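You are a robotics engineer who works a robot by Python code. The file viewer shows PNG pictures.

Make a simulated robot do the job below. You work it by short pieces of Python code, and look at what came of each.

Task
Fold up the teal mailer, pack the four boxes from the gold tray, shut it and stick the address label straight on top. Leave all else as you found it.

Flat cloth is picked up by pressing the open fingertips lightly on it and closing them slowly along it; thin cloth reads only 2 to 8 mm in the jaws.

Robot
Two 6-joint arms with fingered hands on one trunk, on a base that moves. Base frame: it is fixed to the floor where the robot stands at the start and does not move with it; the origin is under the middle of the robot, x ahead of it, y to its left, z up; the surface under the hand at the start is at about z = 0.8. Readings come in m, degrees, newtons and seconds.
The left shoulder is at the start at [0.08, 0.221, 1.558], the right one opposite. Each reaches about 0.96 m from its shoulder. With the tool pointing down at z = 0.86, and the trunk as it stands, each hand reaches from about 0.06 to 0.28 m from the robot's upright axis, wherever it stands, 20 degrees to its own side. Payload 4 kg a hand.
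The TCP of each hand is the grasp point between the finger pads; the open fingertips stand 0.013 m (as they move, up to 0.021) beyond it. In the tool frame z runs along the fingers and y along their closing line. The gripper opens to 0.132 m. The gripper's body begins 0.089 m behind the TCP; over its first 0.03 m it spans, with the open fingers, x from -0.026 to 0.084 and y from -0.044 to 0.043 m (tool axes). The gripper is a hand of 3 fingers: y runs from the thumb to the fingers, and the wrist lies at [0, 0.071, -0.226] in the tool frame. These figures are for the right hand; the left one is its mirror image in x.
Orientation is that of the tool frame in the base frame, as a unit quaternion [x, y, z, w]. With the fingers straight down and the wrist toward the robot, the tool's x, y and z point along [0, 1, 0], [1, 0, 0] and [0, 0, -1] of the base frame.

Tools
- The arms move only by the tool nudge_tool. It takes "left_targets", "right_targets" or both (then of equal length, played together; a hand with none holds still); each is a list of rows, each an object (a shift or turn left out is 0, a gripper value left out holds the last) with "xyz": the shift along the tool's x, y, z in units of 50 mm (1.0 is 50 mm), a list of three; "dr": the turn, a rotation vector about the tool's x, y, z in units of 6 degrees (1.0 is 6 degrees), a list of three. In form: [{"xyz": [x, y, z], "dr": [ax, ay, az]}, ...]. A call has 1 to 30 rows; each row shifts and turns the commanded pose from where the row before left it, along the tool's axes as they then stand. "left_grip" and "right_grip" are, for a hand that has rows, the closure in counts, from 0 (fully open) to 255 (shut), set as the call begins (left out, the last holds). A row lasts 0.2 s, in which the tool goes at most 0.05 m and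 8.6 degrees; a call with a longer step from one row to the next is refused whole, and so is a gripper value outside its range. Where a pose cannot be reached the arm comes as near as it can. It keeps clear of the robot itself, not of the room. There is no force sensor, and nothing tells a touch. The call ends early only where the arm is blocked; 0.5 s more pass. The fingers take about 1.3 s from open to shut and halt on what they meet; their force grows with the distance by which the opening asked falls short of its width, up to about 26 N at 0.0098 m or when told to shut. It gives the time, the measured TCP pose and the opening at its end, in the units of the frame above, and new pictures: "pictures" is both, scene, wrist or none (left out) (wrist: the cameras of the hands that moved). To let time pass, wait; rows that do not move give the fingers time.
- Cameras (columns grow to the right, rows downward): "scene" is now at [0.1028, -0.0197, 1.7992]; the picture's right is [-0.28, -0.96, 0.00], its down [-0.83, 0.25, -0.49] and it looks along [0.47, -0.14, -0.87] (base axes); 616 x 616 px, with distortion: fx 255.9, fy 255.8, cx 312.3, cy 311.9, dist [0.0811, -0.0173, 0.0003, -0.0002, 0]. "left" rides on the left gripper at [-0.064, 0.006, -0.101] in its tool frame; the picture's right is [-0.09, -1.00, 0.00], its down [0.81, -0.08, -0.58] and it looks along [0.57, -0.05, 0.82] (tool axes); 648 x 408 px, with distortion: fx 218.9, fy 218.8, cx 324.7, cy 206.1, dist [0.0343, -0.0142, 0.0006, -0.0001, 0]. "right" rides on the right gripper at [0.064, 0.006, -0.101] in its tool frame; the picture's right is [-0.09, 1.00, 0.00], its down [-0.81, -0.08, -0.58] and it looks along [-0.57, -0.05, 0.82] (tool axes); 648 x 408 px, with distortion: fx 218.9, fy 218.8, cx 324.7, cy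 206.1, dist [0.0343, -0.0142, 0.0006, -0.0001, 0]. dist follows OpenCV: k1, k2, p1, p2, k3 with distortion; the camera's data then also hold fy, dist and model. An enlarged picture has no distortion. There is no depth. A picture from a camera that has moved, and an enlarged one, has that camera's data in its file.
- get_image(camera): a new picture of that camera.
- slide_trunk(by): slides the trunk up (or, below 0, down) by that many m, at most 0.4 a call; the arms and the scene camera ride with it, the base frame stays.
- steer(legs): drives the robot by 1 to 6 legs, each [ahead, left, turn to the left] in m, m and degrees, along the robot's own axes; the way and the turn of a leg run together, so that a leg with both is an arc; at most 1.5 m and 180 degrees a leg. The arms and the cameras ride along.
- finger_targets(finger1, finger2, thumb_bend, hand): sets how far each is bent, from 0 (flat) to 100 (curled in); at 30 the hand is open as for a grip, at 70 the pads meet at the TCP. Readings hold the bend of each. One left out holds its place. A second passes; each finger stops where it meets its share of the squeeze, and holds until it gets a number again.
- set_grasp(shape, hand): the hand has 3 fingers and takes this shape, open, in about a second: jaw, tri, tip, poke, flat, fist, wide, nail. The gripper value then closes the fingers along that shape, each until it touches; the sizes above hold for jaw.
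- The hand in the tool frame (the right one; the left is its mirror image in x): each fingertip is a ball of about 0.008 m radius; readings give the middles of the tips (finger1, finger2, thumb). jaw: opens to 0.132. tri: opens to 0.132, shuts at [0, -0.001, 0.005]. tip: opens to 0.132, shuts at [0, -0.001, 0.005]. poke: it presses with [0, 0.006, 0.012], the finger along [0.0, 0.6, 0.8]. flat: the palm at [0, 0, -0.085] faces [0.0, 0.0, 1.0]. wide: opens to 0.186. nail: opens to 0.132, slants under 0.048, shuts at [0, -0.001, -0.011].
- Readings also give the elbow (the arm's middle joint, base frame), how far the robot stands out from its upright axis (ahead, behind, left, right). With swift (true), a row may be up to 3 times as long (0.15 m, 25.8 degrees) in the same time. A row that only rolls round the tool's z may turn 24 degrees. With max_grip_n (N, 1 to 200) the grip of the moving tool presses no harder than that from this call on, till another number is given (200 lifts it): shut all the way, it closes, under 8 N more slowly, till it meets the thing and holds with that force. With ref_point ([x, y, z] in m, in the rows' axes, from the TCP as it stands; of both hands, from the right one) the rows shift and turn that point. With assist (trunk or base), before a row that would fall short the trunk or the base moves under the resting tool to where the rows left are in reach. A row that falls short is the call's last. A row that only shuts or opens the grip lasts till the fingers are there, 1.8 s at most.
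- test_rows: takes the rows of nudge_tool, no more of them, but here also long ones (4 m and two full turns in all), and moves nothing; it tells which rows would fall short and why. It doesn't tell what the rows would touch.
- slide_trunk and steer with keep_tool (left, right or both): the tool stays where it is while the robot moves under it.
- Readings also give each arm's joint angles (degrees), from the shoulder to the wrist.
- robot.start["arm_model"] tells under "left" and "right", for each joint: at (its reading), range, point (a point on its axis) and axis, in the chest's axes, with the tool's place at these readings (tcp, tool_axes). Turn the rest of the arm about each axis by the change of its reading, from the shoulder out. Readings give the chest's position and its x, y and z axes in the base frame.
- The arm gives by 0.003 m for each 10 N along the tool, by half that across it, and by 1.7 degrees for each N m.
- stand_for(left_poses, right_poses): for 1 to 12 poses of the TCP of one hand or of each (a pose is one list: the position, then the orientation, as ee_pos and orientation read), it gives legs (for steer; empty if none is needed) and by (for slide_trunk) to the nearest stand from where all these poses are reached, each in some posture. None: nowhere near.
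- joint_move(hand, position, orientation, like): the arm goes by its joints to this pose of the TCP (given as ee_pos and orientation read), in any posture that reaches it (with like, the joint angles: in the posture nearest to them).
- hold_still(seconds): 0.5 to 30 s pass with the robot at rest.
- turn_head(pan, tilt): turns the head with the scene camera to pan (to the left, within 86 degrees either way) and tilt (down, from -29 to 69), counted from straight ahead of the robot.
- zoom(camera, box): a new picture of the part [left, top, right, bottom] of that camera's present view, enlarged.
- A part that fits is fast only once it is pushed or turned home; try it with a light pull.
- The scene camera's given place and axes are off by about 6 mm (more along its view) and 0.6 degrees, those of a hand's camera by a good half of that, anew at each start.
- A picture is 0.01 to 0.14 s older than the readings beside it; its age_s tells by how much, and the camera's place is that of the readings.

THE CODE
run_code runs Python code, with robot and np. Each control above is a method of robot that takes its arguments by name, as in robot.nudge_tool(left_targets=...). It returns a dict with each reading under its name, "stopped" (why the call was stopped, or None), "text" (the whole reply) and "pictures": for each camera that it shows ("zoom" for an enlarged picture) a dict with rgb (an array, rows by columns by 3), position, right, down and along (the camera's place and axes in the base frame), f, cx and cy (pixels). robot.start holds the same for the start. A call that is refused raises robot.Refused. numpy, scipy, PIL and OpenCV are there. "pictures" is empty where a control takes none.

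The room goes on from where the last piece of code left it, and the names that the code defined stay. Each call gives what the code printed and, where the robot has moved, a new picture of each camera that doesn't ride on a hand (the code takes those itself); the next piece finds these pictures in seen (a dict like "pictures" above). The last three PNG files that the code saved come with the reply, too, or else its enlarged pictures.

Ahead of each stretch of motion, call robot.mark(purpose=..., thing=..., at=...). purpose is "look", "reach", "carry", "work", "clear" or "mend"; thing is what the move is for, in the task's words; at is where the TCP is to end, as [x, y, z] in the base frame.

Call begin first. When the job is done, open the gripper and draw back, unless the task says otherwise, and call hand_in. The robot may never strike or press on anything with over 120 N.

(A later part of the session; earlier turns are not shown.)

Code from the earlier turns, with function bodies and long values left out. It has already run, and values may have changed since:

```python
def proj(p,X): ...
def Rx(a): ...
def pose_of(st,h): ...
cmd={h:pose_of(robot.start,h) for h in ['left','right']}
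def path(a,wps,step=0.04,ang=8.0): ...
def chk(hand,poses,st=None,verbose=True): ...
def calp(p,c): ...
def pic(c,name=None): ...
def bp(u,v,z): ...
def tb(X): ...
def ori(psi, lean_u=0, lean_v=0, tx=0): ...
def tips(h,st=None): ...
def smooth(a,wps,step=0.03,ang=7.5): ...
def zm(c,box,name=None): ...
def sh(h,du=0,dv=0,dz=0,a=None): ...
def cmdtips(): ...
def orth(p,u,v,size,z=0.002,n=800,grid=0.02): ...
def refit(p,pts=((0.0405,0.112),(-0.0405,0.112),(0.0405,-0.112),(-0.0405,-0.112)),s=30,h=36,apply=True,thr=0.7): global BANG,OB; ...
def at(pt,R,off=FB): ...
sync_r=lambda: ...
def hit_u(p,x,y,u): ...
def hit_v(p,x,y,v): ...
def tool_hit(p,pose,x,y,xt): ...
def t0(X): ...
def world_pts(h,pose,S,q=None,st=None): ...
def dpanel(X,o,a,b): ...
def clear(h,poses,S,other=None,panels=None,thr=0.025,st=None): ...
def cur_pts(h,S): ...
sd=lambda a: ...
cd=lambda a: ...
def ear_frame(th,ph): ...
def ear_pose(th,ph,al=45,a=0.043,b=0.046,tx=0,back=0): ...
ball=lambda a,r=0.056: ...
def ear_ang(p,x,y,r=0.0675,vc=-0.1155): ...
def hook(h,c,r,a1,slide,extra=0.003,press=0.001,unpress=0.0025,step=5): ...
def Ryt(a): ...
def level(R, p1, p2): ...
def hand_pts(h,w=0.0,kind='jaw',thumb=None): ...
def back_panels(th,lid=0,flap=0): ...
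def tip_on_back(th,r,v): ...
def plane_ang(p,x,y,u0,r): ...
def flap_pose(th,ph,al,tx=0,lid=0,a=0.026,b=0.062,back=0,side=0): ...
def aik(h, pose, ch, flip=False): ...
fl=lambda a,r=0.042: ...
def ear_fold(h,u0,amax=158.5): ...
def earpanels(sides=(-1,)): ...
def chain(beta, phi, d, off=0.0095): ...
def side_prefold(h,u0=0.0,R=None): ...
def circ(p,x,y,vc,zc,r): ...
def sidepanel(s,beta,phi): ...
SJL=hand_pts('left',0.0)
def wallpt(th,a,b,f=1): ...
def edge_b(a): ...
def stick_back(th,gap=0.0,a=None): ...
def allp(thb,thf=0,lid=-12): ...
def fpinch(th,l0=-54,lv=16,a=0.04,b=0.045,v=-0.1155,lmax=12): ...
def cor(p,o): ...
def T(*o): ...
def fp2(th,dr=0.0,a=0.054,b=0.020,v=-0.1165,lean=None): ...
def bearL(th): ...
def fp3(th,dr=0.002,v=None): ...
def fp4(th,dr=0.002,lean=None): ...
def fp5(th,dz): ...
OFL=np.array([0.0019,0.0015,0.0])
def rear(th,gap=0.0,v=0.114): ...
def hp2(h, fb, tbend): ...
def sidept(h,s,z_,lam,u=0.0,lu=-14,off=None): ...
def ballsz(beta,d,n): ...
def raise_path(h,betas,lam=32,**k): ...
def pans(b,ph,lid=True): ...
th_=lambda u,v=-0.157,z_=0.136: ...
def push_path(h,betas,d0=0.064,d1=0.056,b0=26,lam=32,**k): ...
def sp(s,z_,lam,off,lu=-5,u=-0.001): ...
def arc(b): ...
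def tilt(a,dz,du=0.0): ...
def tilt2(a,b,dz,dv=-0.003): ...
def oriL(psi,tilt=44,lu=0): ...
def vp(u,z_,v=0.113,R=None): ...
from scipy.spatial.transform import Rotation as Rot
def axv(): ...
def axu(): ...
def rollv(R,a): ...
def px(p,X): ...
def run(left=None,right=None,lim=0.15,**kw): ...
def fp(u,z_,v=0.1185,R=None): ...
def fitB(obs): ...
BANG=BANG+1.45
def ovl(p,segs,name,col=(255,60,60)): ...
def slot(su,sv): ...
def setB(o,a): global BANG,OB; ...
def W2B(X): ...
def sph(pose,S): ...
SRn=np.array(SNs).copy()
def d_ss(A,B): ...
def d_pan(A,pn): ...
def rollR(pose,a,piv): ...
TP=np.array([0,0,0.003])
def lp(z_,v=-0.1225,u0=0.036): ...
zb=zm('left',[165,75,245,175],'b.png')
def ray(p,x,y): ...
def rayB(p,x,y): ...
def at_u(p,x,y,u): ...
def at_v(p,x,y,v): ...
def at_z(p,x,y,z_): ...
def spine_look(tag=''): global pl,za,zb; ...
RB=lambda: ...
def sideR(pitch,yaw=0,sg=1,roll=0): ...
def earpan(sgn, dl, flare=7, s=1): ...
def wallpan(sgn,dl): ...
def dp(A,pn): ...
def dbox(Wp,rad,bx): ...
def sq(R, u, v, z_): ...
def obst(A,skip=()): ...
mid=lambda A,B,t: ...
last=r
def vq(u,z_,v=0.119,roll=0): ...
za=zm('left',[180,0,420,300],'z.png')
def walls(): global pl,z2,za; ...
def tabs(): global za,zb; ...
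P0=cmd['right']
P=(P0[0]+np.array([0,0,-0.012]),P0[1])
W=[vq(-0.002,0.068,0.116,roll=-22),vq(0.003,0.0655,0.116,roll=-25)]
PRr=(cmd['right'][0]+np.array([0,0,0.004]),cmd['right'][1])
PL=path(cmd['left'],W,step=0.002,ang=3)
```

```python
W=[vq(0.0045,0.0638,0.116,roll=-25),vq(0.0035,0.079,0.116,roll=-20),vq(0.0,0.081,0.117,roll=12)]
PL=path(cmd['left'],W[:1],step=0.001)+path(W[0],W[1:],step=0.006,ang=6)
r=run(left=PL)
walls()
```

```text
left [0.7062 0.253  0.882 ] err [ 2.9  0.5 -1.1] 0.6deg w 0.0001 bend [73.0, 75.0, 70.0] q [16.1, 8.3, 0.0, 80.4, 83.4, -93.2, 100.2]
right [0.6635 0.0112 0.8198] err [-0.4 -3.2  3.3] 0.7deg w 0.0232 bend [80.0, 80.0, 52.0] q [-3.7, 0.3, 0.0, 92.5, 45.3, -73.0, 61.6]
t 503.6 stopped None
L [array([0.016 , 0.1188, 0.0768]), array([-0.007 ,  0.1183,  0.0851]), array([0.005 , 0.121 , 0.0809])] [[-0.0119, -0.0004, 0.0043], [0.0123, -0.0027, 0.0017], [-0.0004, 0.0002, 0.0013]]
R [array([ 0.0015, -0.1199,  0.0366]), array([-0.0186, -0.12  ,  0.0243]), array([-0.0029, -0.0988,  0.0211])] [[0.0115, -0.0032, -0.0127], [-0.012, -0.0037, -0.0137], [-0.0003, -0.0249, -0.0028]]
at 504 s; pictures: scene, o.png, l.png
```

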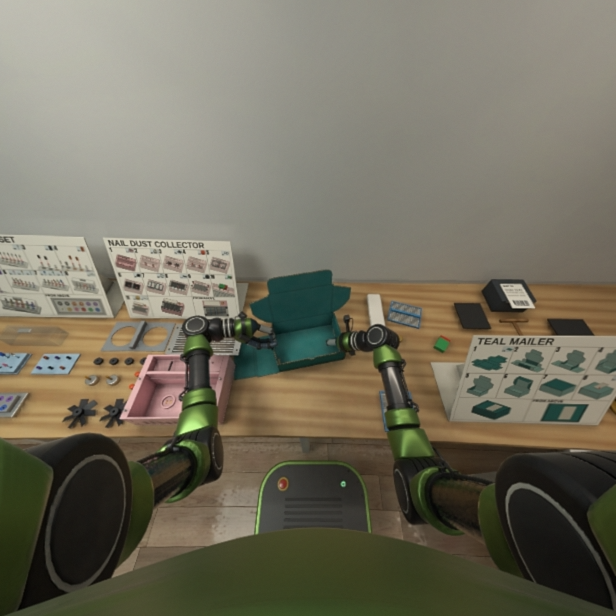

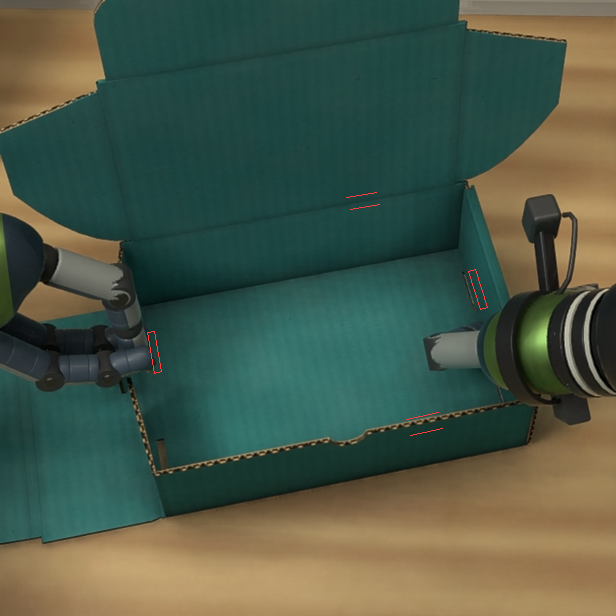

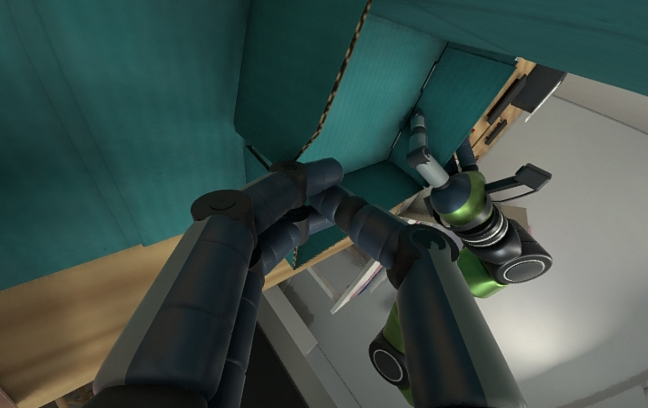

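```python
W=[vq(0.0,0.074,0.119,roll=12),vq(-0.0065,0.0655,0.119,roll=12)]
r=run(left=path(cmd['left'],W,step=0.002))
walls(); tabs()
```

```text
left [0.7002 0.258  0.8696] err [3.  2.5 2. ] 0.8deg w 0.0001 bend [75.0, 75.0, 71.0] q [16.6, 7.6, 0.0, 79.3, 83.2, -93.4, 98.0]
right [0.6635 0.0113 0.8198] err [-0.4 -3.1  3.3] 0.7deg w 0.0232 bend [80.0, 80.0, 52.0] q [-3.7, 0.4, 0.0, 92.3, 45.3, -72.9, 61.6]
t 508.7 stopped None
L [array([0.0102, 0.1226, 0.0684]), array([-0.0127,  0.1213,  0.0737]), array([-0.0025,  0.1254,  0.0694])] [[-0.0119, -0.0034, 0.0016], [0.0116, -0.0043, 0.0015], [0.0006, -0.0001, 0.0005]]
R [array([ 0.0015, -0.1198,  0.0366]), array([-0.0186, -0.1199,  0.0243]), array([-0.0029, -0.0987,  0.0211])] [[0.0115, -0.0032, -0.0127], [-0.012, -0.0037, -0.0137], [-0.0003, -0.0249, -0.0028]]
at 509 s; pictures: scene, o.png, l.png, z.png
```

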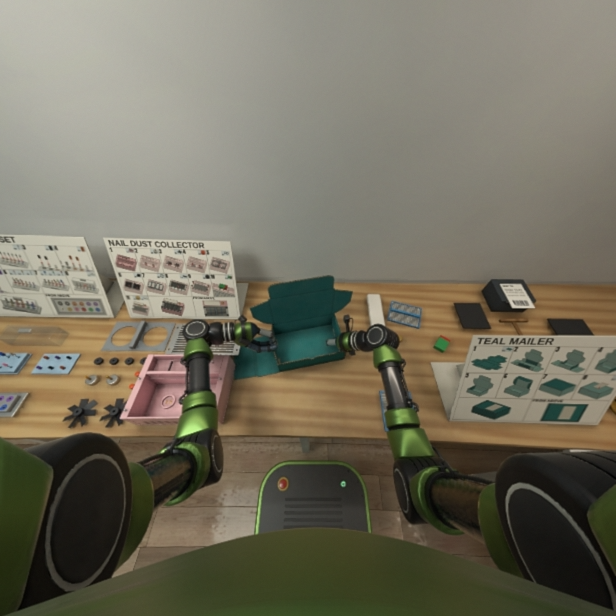

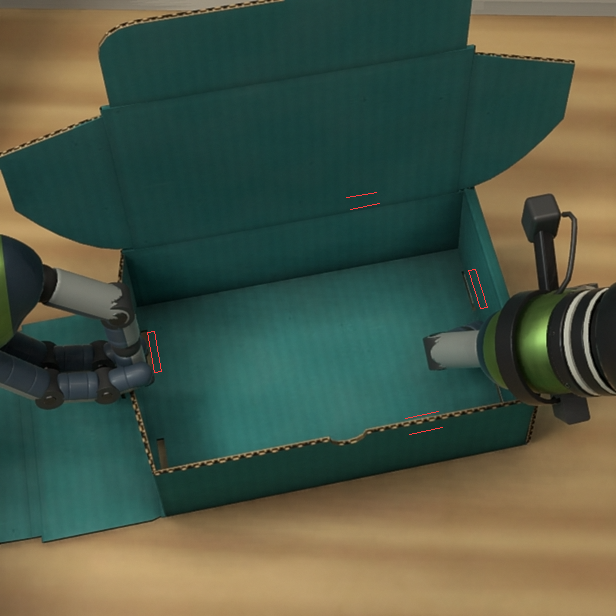

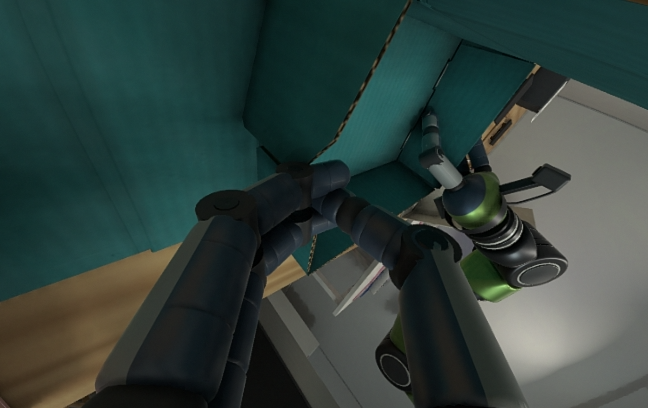

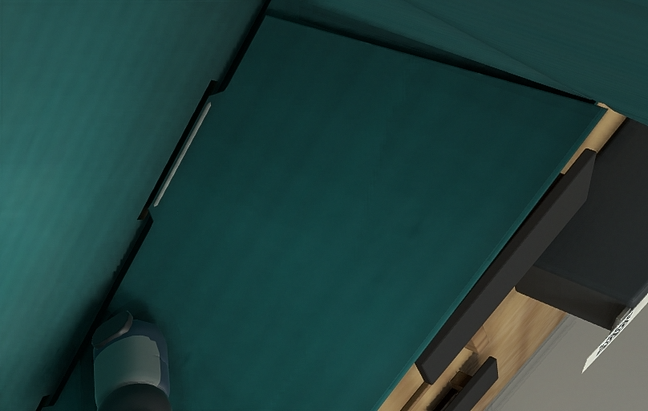

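```python
setB(bp(0,0.0045,0),BANG)
bpn=back_panels(90,-5,0)
RP=oriL(120,45)
def lp(z_,v=-0.127,u0=0.037): return cor(at((u0,v,z_),RP,TP),OFL)
W=[vq(-0.006,0.09,0.115,roll=6),cor(at((-0.005,0.085,0.115),oriL(102,45),TP),OFL),cor(at((0.025,-0.02,0.118),oriL(120,45),TP),OFL),lp(0.112,-0.10),lp(0.100,-0.128)]
PL=path(cmd['left'],W[:1],step=0.012)+path(W[0],W[1:],step=0.03)+path(W[-1],[lp(0.088,-0.128)],step=0.004)
B_=sph(cmd['right'],SRn)
for P in PL+[lp(0.08)]:
    A_=sph(P,SJL); print(np.round(tb(P[0]),3),d_ss(A_,B_)[0],d_pan(A_,bpn['lid'])[0],d_pan(A_,bpn['flapL'])[0],end=' | ')
print(); chk('left',PL)
```

```text
[-0.004  0.119  0.076] 0.153 0.0641 0.0143 | [-0.004  0.119  0.084] 0.1545 0.0637 0.0155 | [-0.004  0.119  0.092] 0.1563 0.0638 0.0169 | [-0.004  0.104  0.105] 0.1457 0.0629 0.0177 | [-0.004  0.089  0.117] 0.1368 0.0637 0.0245 | [0.004 0.063 0.118] 0.114 0.0487 0.0228 | [0.011 0.036 0.119] 0.092 0.0328 0.0233 | [0.018 0.01  0.119] 0.0735 0.0244 0.024 | [ 0.026 -0.016  0.12 ] 0.0609 0.0248 0.0289 | [ 0.03  -0.043  0.118] 0.0508 0.0207 0.0418 | [ 0.034 -0.07   0.116] 0.0376 0.0165 0.0621 | [ 0.038 -0.096  0.114] 0.0238 0.0124 0.0855 | [ 0.038 -0.11   0.108] 0.0181 0.0118 0.0988 | [ 0.038 -0.124  0.102] 0.0136 0.0113 0.1051 | [ 0.038 -0.124  0.098] 0.012 0.011 0.1048 | [ 0.038 -0.124  0.094] 0.0106 0.0106 0.1044 | [ 0.038 -0.124  0.09 ] 0.0097 0.0103 0.1041 | [ 0.038 -0.123  0.082] 0.0086 0.0096 0.1031 | 
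left n 17 worst 0.0000 min [-22.  -4.  81.  72. -93.  97.] max [ 17.   7. 100.  84. -26. 108.] end [-22.   7.  83.  79. -26. 100.]
at 509 s; pictures: none, as the robot has not moved
```

```python
robot.mark(purpose='work',thing='teal mailer right wall top (press down)',at=list(map(float,lp(0.075)[0])))
r=run(left=PL+path(PL[-1],[lp(0.080,-0.1275)],step=0.003),lim=0.3)
spine_look(); pr=pic('right','r.png')
```

```text
left [0.7025 0.0093 0.8882] err [ 0.3 -0.4  6.1] 0.1deg w 0.0001 bend [74.0, 75.0, 70.0] q [-22.1, 6.1, 0.0, 83.6, 79.2, -25.9, 99.7]
right [0.6634 0.0111 0.8196] err [-0.5 -3.3  3.1] 0.7deg w 0.0233 bend [80.0, 80.0, 52.0] q [-3.8, 0.5, 0.0, 92.0, 45.3, -72.8, 61.5]
t 513.5 stopped None
L [array([ 0.0508, -0.1219,  0.0886]), array([ 0.0299, -0.1342,  0.0905]), array([ 0.039 , -0.1263,  0.0876])] [[-0.0123, -0.0034, 0.0028], [0.0119, -0.005, 0.0017], [0.0001, -0.0012, 0.0021]]
R [array([ 0.0014, -0.1245,  0.0364]), array([-0.0186, -0.1246,  0.0241]), array([-0.003 , -0.1034,  0.0209])] [[0.0115, -0.0032, -0.0127], [-0.012, -0.0037, -0.0137], [-0.0003, -0.0249, -0.0028]]
at 514 s; pictures: scene, a.png, b.png, r.png
```

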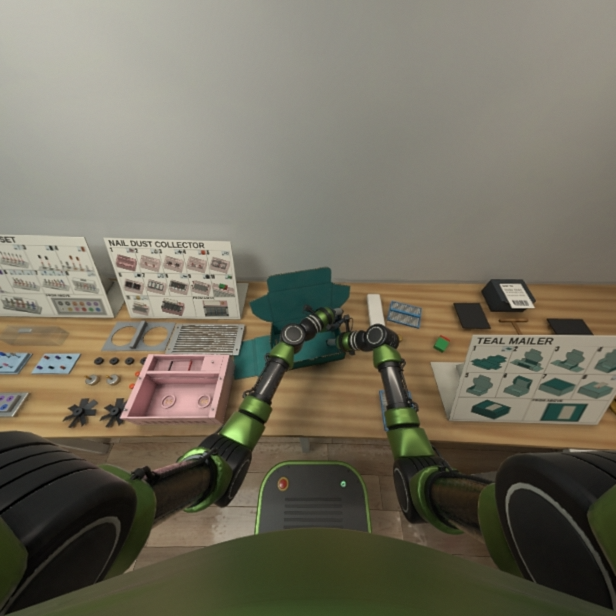

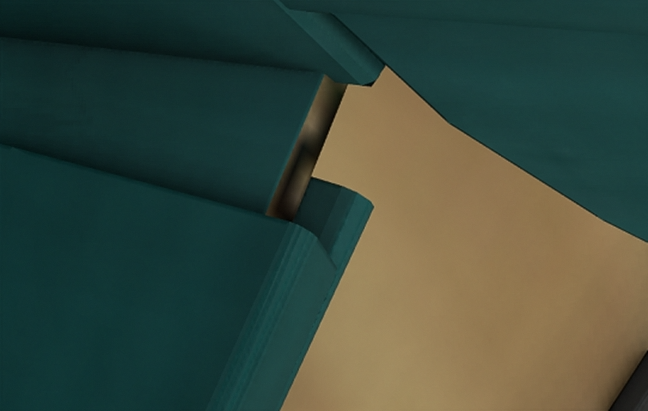

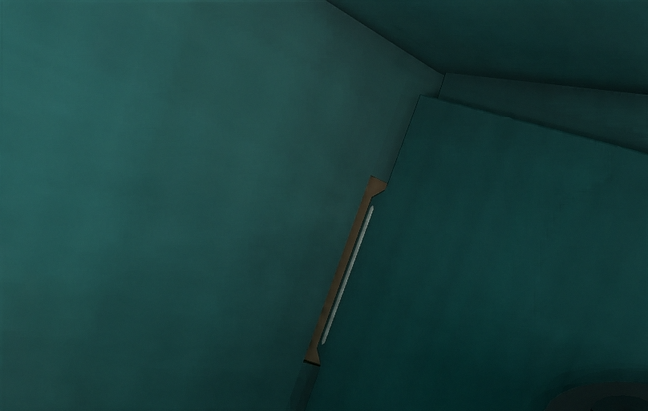

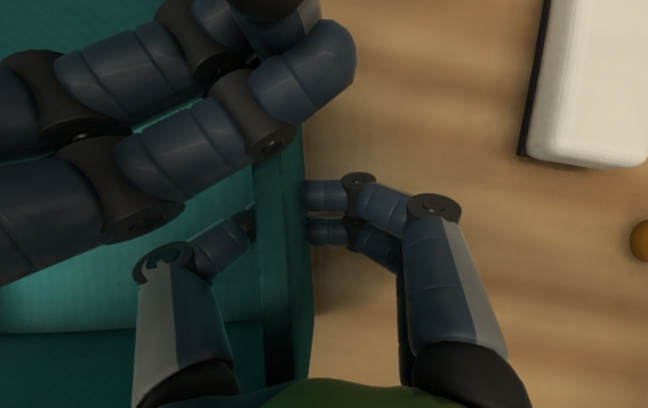

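```python
walls()
print(rayB(za,373,207))
for nm,x,y in [('outer end',373,207),('ear root',335,80)]: print(nm,np.round(at_v(za,x,y,-0.1165),4))
```

```text
L [array([ 0.0508, -0.1219,  0.0886]), array([ 0.0299, -0.1342,  0.0905]), array([ 0.039 , -0.1263,  0.0876])] [[-0.0123, -0.0034, 0.0028], [0.0119, -0.005, 0.0017], [0.0001, -0.0012, 0.0021]]
R [array([ 0.0014, -0.1245,  0.0364]), array([-0.0186, -0.1246,  0.0241]), array([-0.003 , -0.1034,  0.0209])] [[0.0115, -0.0032, -0.0127], [-0.012, -0.0037, -0.0137], [-0.0003, -0.0249, -0.0028]]
(array([ 0.0565, -0.031 ,  0.152 ]), array([ 0.1881, -0.744 , -0.6411]))
outer end [ 0.0781 -0.1165  0.0783]
ear root [ 0.0842 -0.1165  0.0716]
at 516 s; pictures: o.png, l.png
```

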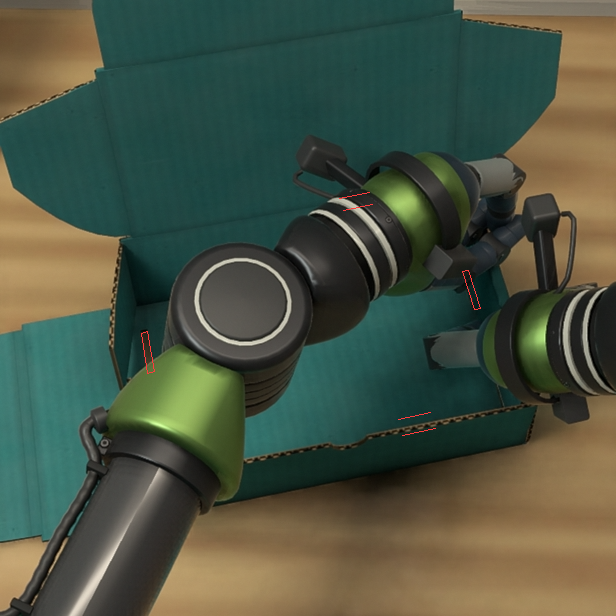

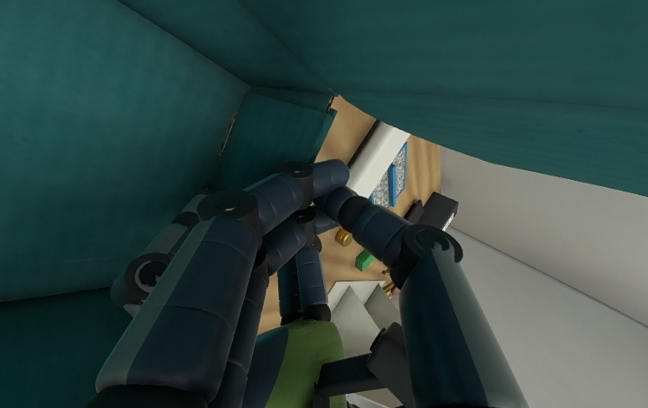

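```python
za=zm('left',[230,280,400,408],'a.png'); zb=zm('right',[180,290,420,408],'b.png')
S=sph(pose_of(last,'right') if False else (np.array(last['right_ee_pos']),Rot.from_quat(last['right_orientation']).as_matrix()),SRn)
print(np.round(S[[28,29,30,33]],4))
```

```text
[[-0.0652 -0.1373  0.1153  0.03  ]
 [-0.0654 -0.1134  0.1145  0.03  ]
 [-0.082  -0.1396  0.1403  0.042 ]
 [-0.0049 -0.1308  0.1473  0.018 ]]
at 519 s; pictures: a.png, b.png
```

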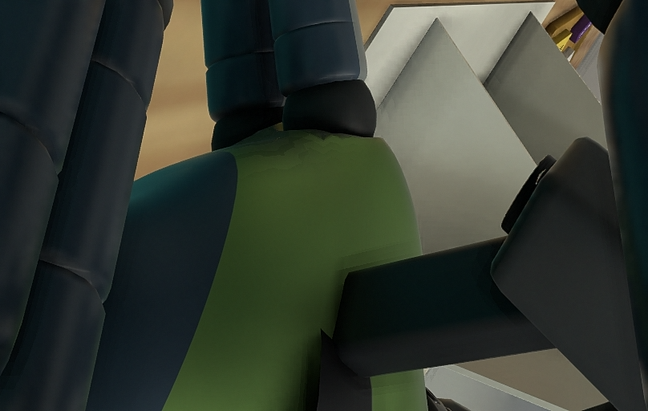

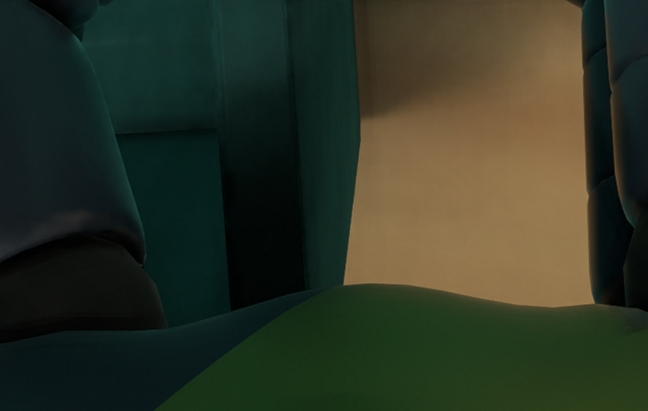

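```python
def rotB(pose,ax,a,piv):
    Q=Rot.from_rotvec(np.radians(a)*ax).as_matrix(); return (piv+Q@(pose[0]-piv),Q@pose[1])
P0=(cmd['right'][0]+np.array([0,0,0.004]),cmd['right'][1])
piv=bp(*tips('right')[2])
P1=rotB(rotB(P0,axv(),-5,piv),axu(),-7,piv); P1=(P1[0]+0.014*axu(),P1[1])
A_=sph((np.array(last['left_ee_pos']),Rot.from_quat(last['left_orientation']).as_matrix()),SJL)
for P in (P0,P1):
    B_=sph(P,SRn); print(np.round(B_[[28,29,33]],4).tolist(),d_ss(A_,B_),d_pan(B_,wallpan(-1,7)))
PRp=path(P0,[P1],step=0.003,ang=2)
chk('right',PRp)
```

```text
[[-0.0653, -0.1327, 0.1163, 0.03], [-0.0654, -0.1087, 0.1151, 0.03], [-0.0051, -0.1259, 0.1482, 0.018]] (np.float64(0.0089), (25, 33)) (np.float64(0.0155), 29)
[[-0.0594, -0.1215, 0.1134, 0.03], [-0.0594, -0.0979, 0.1093, 0.03], [-0.0022, -0.1103, 0.1494, 0.018]] (np.float64(-0.0004), (25, 33)) (np.float64(0.0137), 29)
right n 5 worst 0.0000 min [ -8.   0.  92.  39. -71.  60.] max [ -5.   1.  92.  43. -66.  62.] end [ -8.   0.  92.  39. -66.  60.]
at 519 s; pictures: none, as the robot has not moved
```

```python
for tl,ln,du in [(-6,-5,0.011),(-6,-7,0.010),(-7,-6,0.013),(-8,-7,0.016)]:
    P1=rotB(rotB(P0,axv(),tl,piv),axu(),ln,piv); P1=(P1[0]+du*axu(),P1[1])
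    B_=sph(P1,SRn); print(tl,ln,du,np.round(B_[[28,29,33]],4).tolist(),d_ss(A_,B_),d_pan(B_,wallpan(-1,7)))
```

```text
-6 -5 0.011 [[-0.064, -0.1249, 0.1114, 0.03], [-0.0639, -0.1011, 0.1082, 0.03], [-0.0074, -0.1148, 0.1488, 0.018]] (np.float64(0.0058), (25, 33)) (np.float64(0.0102), 29)
-6 -7 0.01 [[-0.065, -0.1217, 0.1121, 0.03], [-0.0649, -0.098, 0.1081, 0.03], [-0.0084, -0.1103, 0.1491, 0.018]] (np.float64(0.0056), (25, 33)) (np.float64(0.0096), 29)
-7 -6 0.013 [[-0.0635, -0.1234, 0.1105, 0.03], [-0.0635, -0.0997, 0.1069, 0.03], [-0.0076, -0.1126, 0.1487, 0.018]] (np.float64(0.0054), (25, 33)) (np.float64(0.0094), 29)
-8 -7 0.016 [[-0.062, -0.122, 0.1096, 0.03], [-0.0619, -0.0983, 0.1055, 0.03], [-0.0068, -0.1104, 0.1485, 0.018]] (np.float64(0.0042), (25, 33)) (np.float64(0.0092), 29)
at 519 s; pictures: none, as the robot has not moved
```

```python
P1=rotB(rotB(P0,axv(),-7,piv),axu(),-6,piv); P1=(P1[0]+0.013*axu()+np.array([0,0,0.002]),P1[1])
robot.mark(purpose='work',thing='teal mailer right wall (set the palm on its top)',at=list(map(float,P1[0])))
r=run(right=[P0]*2+path(P0,[P1],step=0.003,ang=2),right_grip=255,max_grip_n=7)
spine_look(); pr=pic('right','r.png')
```

```text
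left [0.7028 0.0108 0.8872] err [0.6 1.1 5.1] 0.1deg w 0.0001 bend [75.0, 76.0, 70.0] q [-22.1, 6.1, 0.0, 83.6, 79.1, -25.9, 99.8]
right [0.6718 0.0113 0.8237] err [-5.  -1.3 -1.3] 0.7deg w 0.0244 bend [79.0, 79.0, 48.0] q [-6.5, -1.5, 0.0, 93.4, 41.3, -65.6, 57.4]
t 520.8 stopped None
L [array([ 0.0504, -0.12  ,  0.0873]), array([ 0.0293, -0.1325,  0.09  ]), array([ 0.039, -0.124,  0.086])] [[-0.0121, -0.0028, 0.0027], [0.0124, -0.005, 0.001], [-0.0002, -0.0003, 0.002]]
R [array([ 0.0083, -0.1228,  0.0409]), array([-0.0099, -0.1259,  0.0252]), array([ 0.0066, -0.0946,  0.0193])] [[0.0122, -0.0015, -0.0127], [-0.012, -0.0008, -0.0124], [-0.0003, -0.0326, -0.0006]]
at 521 s; pictures: scene, a.png, b.png, r.png
```

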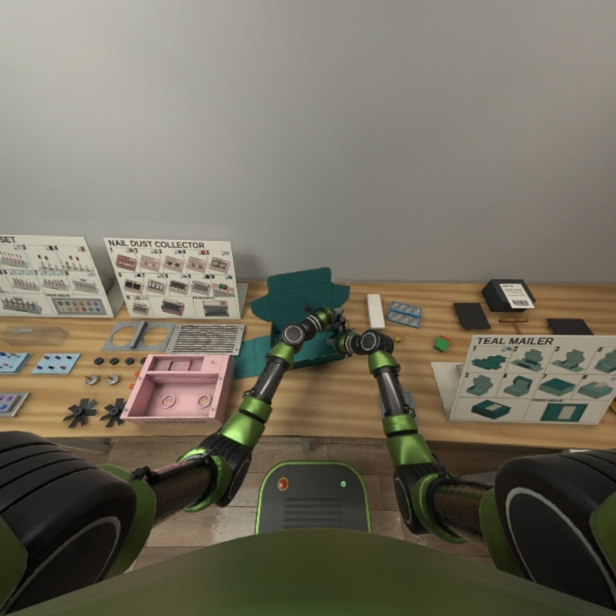

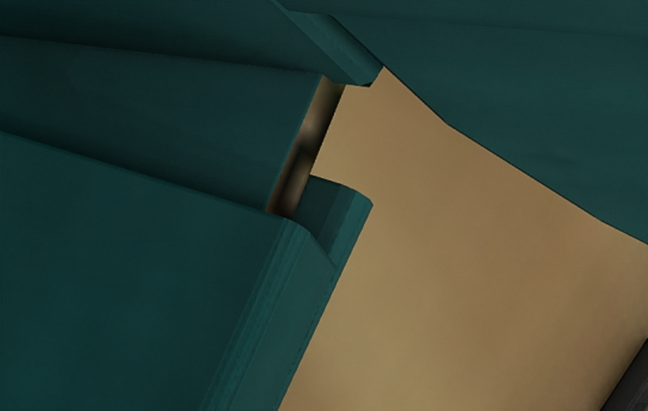

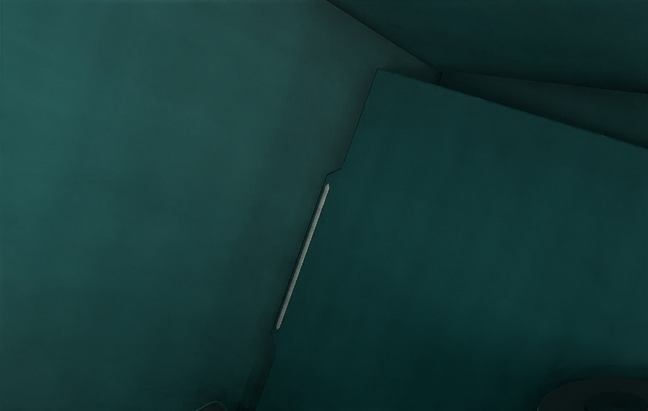

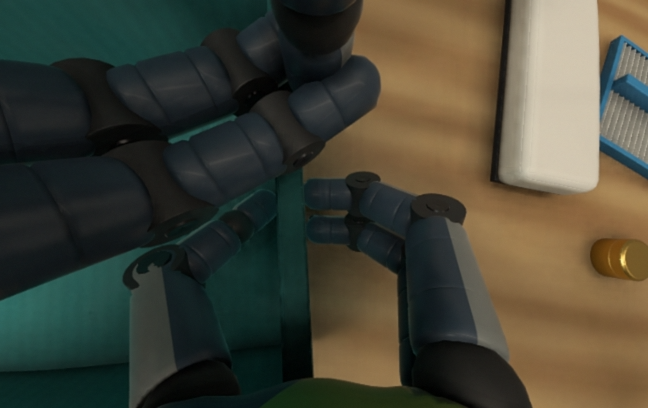

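```python
r=run(right=[cmd['right']]*4,right_grip=255,max_grip_n=200)
print('R',[np.round(t,4) for t in tips('right')],last['right_fingertips'])
spine_look()
```

```text
left [0.7032 0.0108 0.8871] err [1.  1.1 5. ] 0.2deg w 0.0001 bend [75.0, 76.0, 70.0] q [-22.1, 6.1, 0.0, 83.6, 79.0, -25.8, 99.9]
right [0.6741 0.009  0.823 ] err [-2.7 -3.6 -2. ] 0.7deg w 0.0227 bend [79.0, 80.0, 51.0] q [-6.4, -1.4, 0.0, 93.2, 41.4, -65.5, 57.3]
t 524.8 stopped None
R [array([ 0.0101, -0.1244,  0.0398]), array([-0.0073, -0.1246,  0.0243]), array([ 0.0068, -0.1033,  0.0228])] [[0.0114, -0.0019, -0.0129], [-0.0118, -0.004, -0.0126], [0.0, -0.0252, -0.0046]]
L [array([ 0.0508, -0.1199,  0.0871]), array([ 0.0298, -0.1325,  0.0899]), array([ 0.0389, -0.124 ,  0.0863])] [[-0.0121, -0.0028, 0.0027], [0.0124, -0.005, 0.001], [0.0002, -0.0005, 0.0016]]
R [array([ 0.0101, -0.1244,  0.0398]), array([-0.0073, -0.1246,  0.0243]), array([ 0.0068, -0.1033,  0.0228])] [[0.0114, -0.0019, -0.0129], [-0.0118, -0.004, -0.0126], [0.0, -0.0252, -0.0046]]
at 525 s; pictures: scene, a.png, b.png
```

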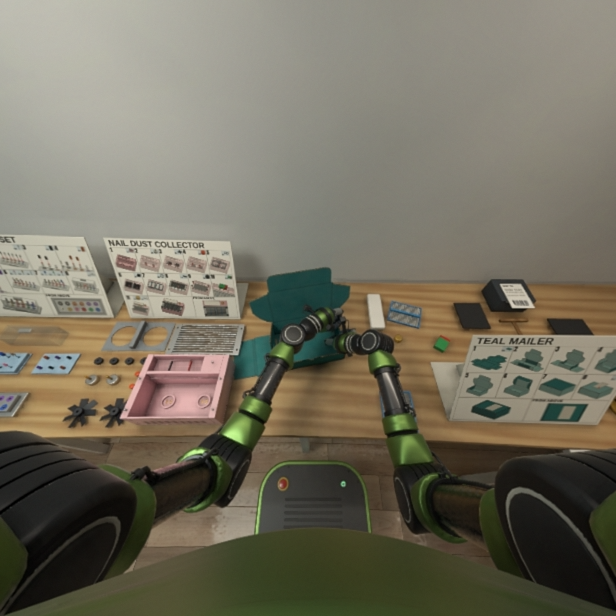

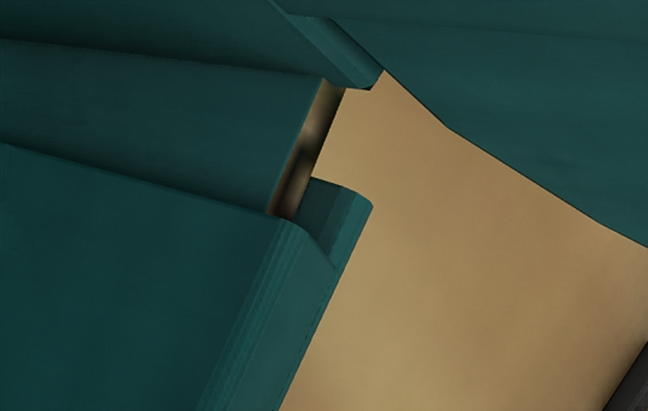

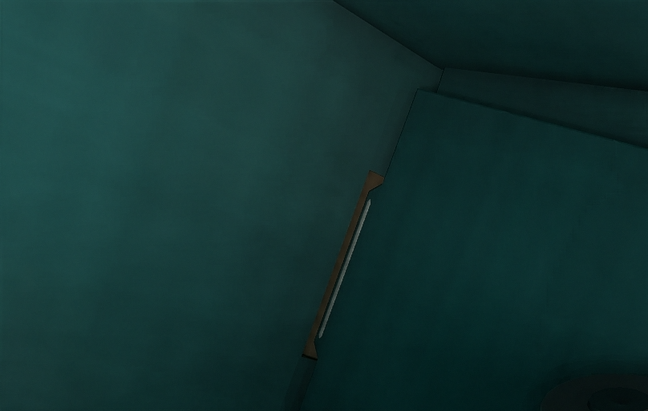

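```python
def actual(h): return (np.array(last[h+'_ee_pos']),Rot.from_quat(last[h+'_orientation']).as_matrix())
bpn=back_panels(83.5,-5,0)
W=[lp(0.100,-0.122,0.041),lp(0.108,-0.07,0.041),cor(at((0.02,0.0,0.115),oriL(115,45),TP),OFL),vq(-0.002,0.108,0.10),vq(-0.003,0.086,0.116)]
PL=path(cmd['left'],W[:1],step=0.01)+path(W[0],W[1:],step=0.03)
B_=sph(actual('right'),SRn)
cl=[(d_ss(sph(P,SJL),B_)[0],d_pan(sph(P,SJL),bpn['lid'])[0],d_pan(sph(P,SJL),bpn['flapL'])[0]) for P in PL]; print(np.min(cl,axis=0))
assert np.min(cl)>0.002
robot.mark(purpose='reach',thing='teal mailer left ears (to hold both walls upright)',at=list(map(float,W[-1][0])))
r=run(left=PL,lim=0.3)
walls()
p=pic('left'); q=np.ravel(proj(p,bp(-0.05,-0.11,0.08))); x,y=int(q[0]),int(q[1]); zp=zm('left',[x-45,y-35,x+45,y+35],'z.png')
```

```text
[0.0098 0.0264 0.0265]
left [0.7026 0.2579 0.8876] err [ 2.2  1.4 -0.6] 0.4deg w 0.0001 bend [73.0, 75.0, 70.0] q [17.0, 3.8, 0.0, 87.1, 84.1, -92.9, 90.3]
right [0.6748 0.0108 0.8253] err [-2.  -1.8  0.3] 0.8deg w 0.0227 bend [80.0, 80.0, 50.0] q [-6.5, -1.5, 0.0, 93.7, 41.5, -65.7, 57.6]
t 528.5 stopped None
L [array([0.0124, 0.1193, 0.085 ]), array([-0.0119,  0.1177,  0.0887]), array([-0.0002,  0.1213,  0.086 ])] [[-0.0118, 0.0, 0.0037], [0.0126, -0.0033, 0.0016], [0.0008, 0.0009, 0.0013]]
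R [array([ 0.0108, -0.1213,  0.0424]), array([-0.0066, -0.1211,  0.0269]), array([ 0.0073, -0.1015,  0.0252])] [[0.0119, -0.0031, -0.0131], [-0.0113, -0.0055, -0.0128], [0.0, -0.0252, -0.0046]]
at 529 s; pictures: scene, o.png, l.png, z.png
```

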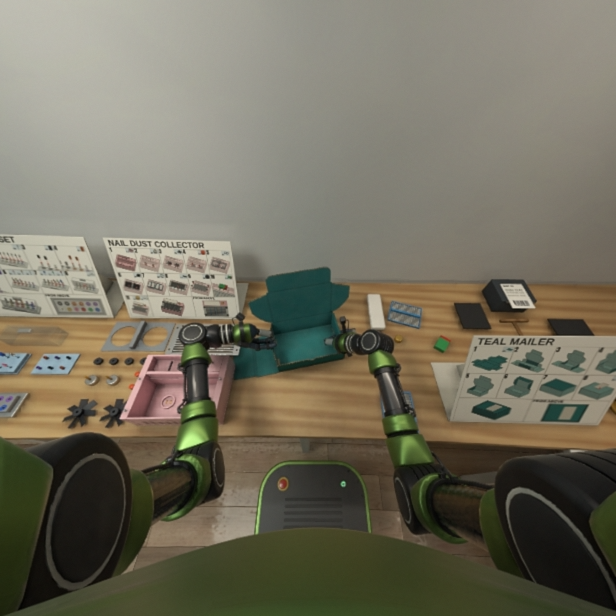

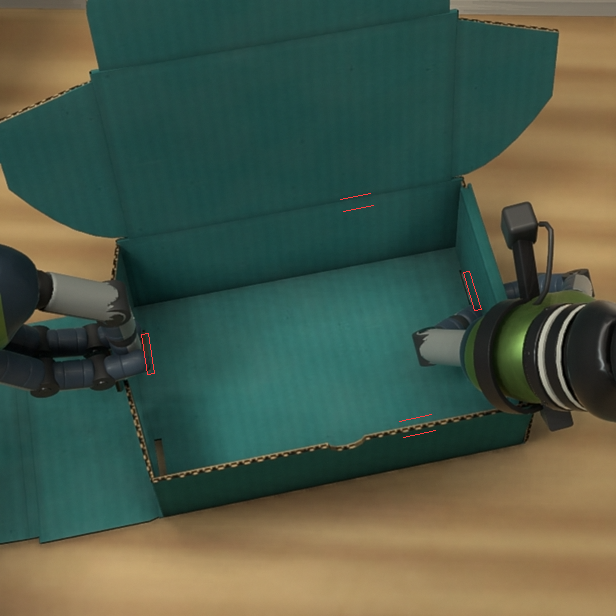

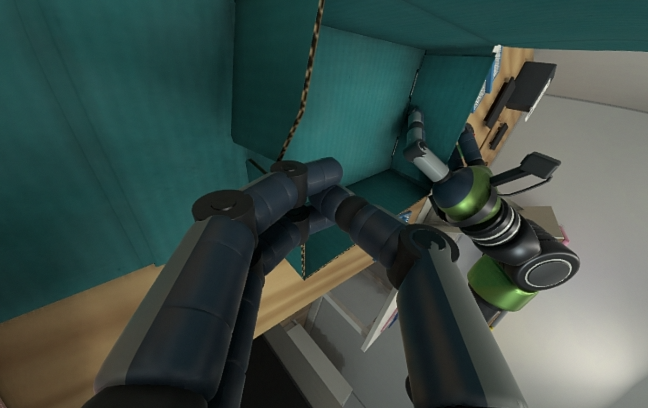

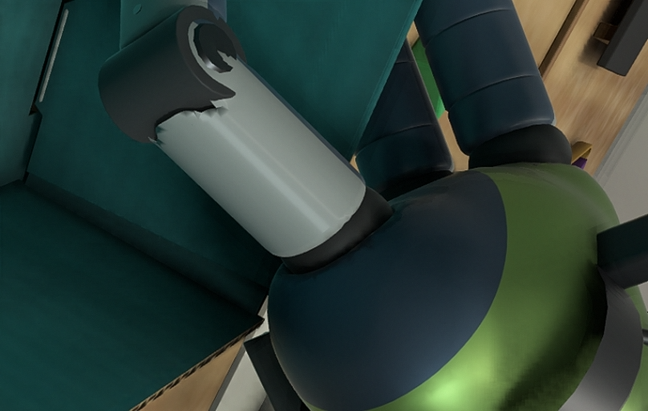

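```python
PRr=(cmd['right'][0]+np.array([0,0,-0.004]),cmd['right'][1])
W=[vq(-0.006,0.078,0.117,roll=-22),vq(-0.005,0.072,0.117,roll=-23),vq(0.0045,0.0638,0.117,roll=-25)]
PL=path(cmd['left'],W[:1],step=0.01,ang=7)+path(W[0],W[1:],step=0.002)
robot.mark(purpose='work',thing='teal mailer front and back walls (press upright by their left ears)',at=list(map(float,W[-1][0])))
r=run(left=PL,right=[PRr]*len(PL))
z2F=zm('scene',[250,285,360,385],'a.png')
W=[vq(0.0035,0.079,0.117,roll=-20),vq(0.001,0.082,0.118,roll=12)]
r=run(left=path(cmd['left'],W,step=0.007,ang=7))
walls()
```

```text
left [0.7086 0.2586 0.8679] err [1.5 2.1 2.2] 0.6deg w 0.0001 bend [75.0, 76.0, 73.0] q [17.7, -1.8, 0.0, 87.8, 85.2, -90.5, 60.4]
right [0.6753 0.0088 0.8229] err [-1.5 -3.8  1.9] 0.9deg w 0.0228 bend [80.0, 80.0, 50.0] q [-6.4, -1.2, 0.0, 92.9, 41.8, -65.2, 57.1]
t 532.7 stopped None
left [0.7079 0.2579 0.8822] err [ 2.8  0.1 -1.9] 0.3deg w 0.0001 bend [74.0, 75.0, 71.0] q [16.9, 8.4, 0.0, 80.5, 83.6, -93.8, 100.3]
right [0.6756 0.0085 0.8225] err [-1.2 -4.1  1.5] 0.9deg w 0.0227 bend [80.0, 80.0, 50.0] q [-6.4, -1.4, 0.0, 93.2, 41.8, -65.3, 57.1]
t 535.4 stopped None
L [array([0.0182, 0.1198, 0.0778]), array([-0.0054,  0.1184,  0.0857]), array([0.0047, 0.1221, 0.0808])] [[-0.013, -0.0009, 0.0033], [0.0118, -0.0034, 0.0017], [0.0008, 0.0009, 0.0013]]
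R [array([ 0.0113, -0.1238,  0.0406]), array([-0.0056, -0.1237,  0.0239]), array([ 0.0085, -0.1036,  0.0225])] [[0.0121, -0.0027, -0.0142], [-0.0115, -0.0051, -0.0127], [0.0, -0.0252, -0.0046]]
at 536 s; pictures: scene, a.png, o.png, l.png
```

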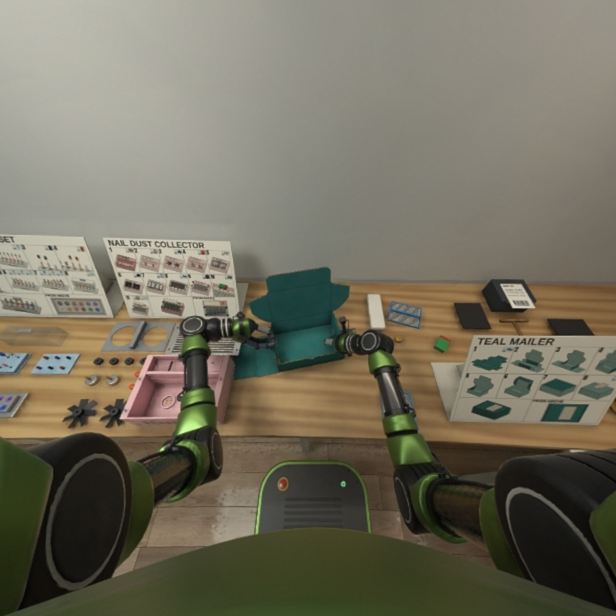

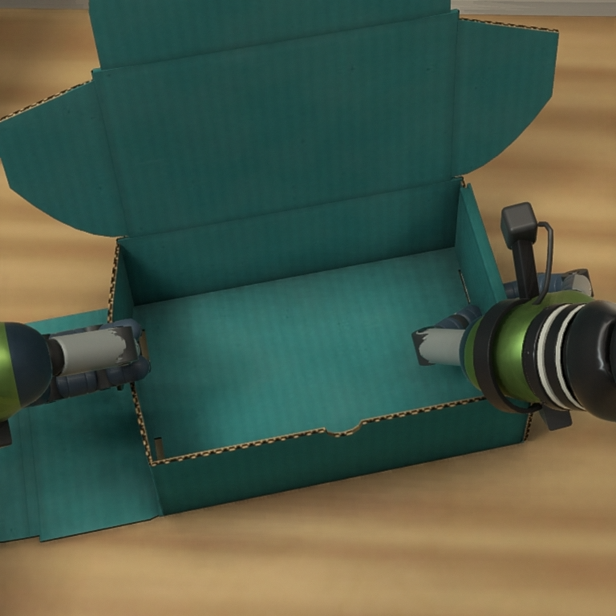

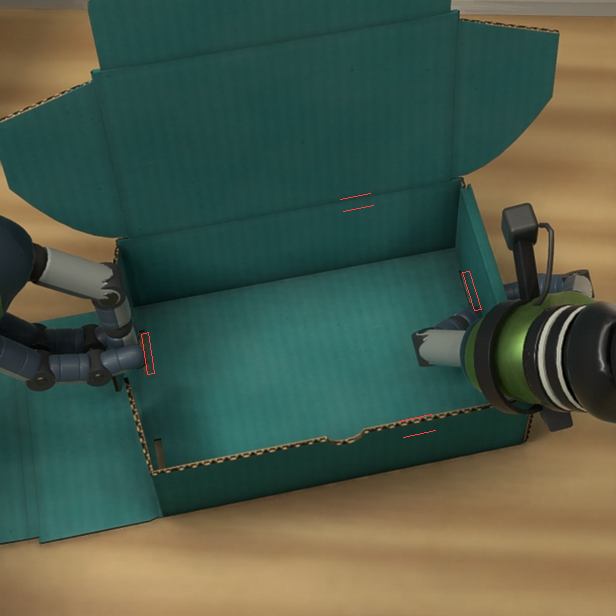

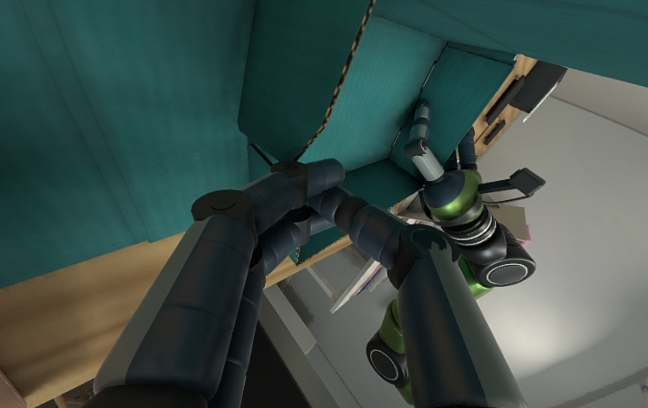

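```python
W=[vq(0.002,0.076,0.120,roll=12),vq(-0.0055,0.0665,0.120,roll=12),vq(-0.004,0.0645,0.120,roll=3)]
r=run(left=path(cmd['left'],W,step=0.002,ang=3))
walls(); tabs()
```

```text
left [0.7017 0.2631 0.8694] err [1.6 2.5 2.7] 0.4deg w 0.0001 bend [75.0, 76.0, 72.0] q [17.6, 5.2, 0.0, 82.3, 83.8, -93.3, 89.9]
right [0.6754 0.0085 0.8226] err [-1.4 -4.1  1.6] 0.9deg w 0.0227 bend [80.0, 80.0, 50.0] q [-6.4, -1.2, 0.0, 92.8, 41.8, -65.2, 57.1]
t 541.2 stopped None
L [array([0.011 , 0.1238, 0.07  ]), array([-0.0127,  0.1209,  0.0736]), array([-0.002 ,  0.1263,  0.0679])] [[-0.012, -0.0031, 0.0013], [0.0119, -0.0064, 0.0011], [0.0008, 0.0009, 0.0013]]
R [array([ 0.0111, -0.1238,  0.0407]), array([-0.0058, -0.1237,  0.024 ]), array([ 0.0083, -0.1036,  0.0226])] [[0.0121, -0.0027, -0.0142], [-0.0115, -0.0051, -0.0127], [0.0, -0.0252, -0.0046]]
at 542 s; pictures: scene, o.png, l.png, z.png
```

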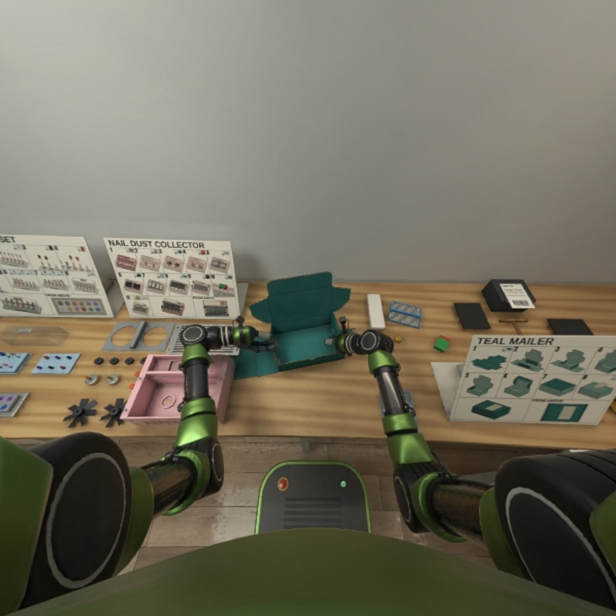

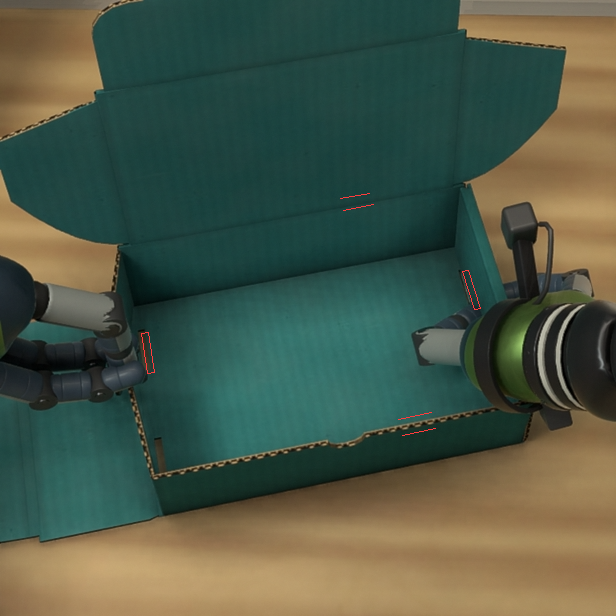

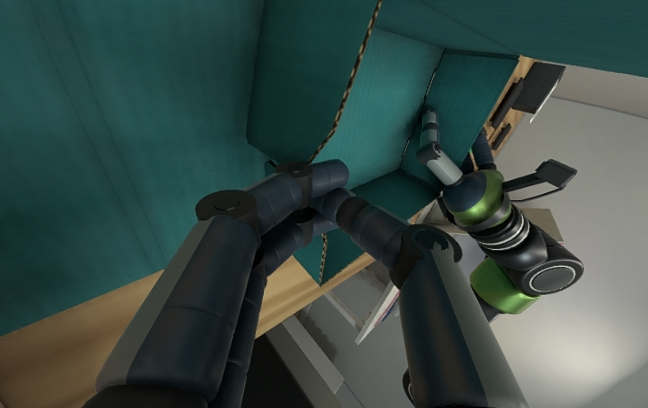

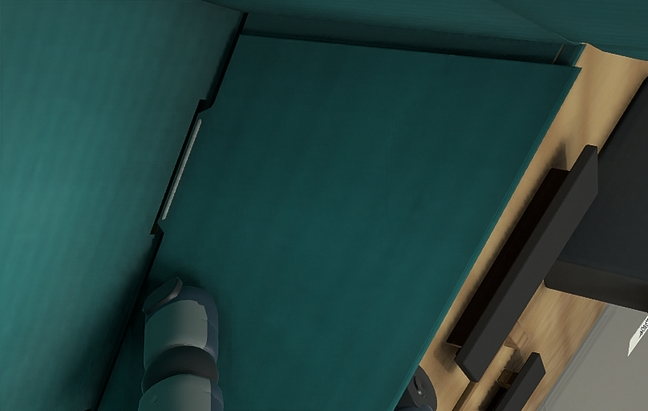

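```python
P0=cmd['right']; P=(P0[0]+np.array([0,0,-0.012]),P0[1])
robot.mark(purpose='work',thing='teal mailer right wall top (press the tabs into their slots)',at=list(map(float,P[0])))
r=run(right=path(P0,[P],step=0.002))
walls(); tabs()
```

```text
left [0.7017 0.2632 0.8693] err [1.6 2.6 2.6] 0.5deg w 0.0001 bend [75.0, 76.0, 72.0] q [17.5, 5.2, 0.0, 82.2, 83.9, -93.2, 89.7]
right [0.6779 0.01   0.8175] err [ 1.1 -2.6  8.5] 1.3deg w 0.0225 bend [80.0, 81.0, 50.0] q [-6.2, -1.0, 0.0, 91.6, 42.7, -64.6, 55.9]
t 543.9 stopped None
L [array([0.011 , 0.1239, 0.07  ]), array([-0.0127,  0.121 ,  0.0735]), array([-0.002 ,  0.1264,  0.0678])] [[-0.012, -0.0031, 0.0013], [0.0119, -0.0064, 0.0011], [0.0008, 0.0009, 0.0013]]
R [array([ 0.0133, -0.1221,  0.0356]), array([-0.0048, -0.1222,  0.0201]), array([ 0.0104, -0.1018,  0.0177])] [[0.0121, -0.0027, -0.0142], [-0.0117, -0.0047, -0.0144], [0.0, -0.0252, -0.0046]]
at 545 s; pictures: scene, o.png, l.png, z.png
```

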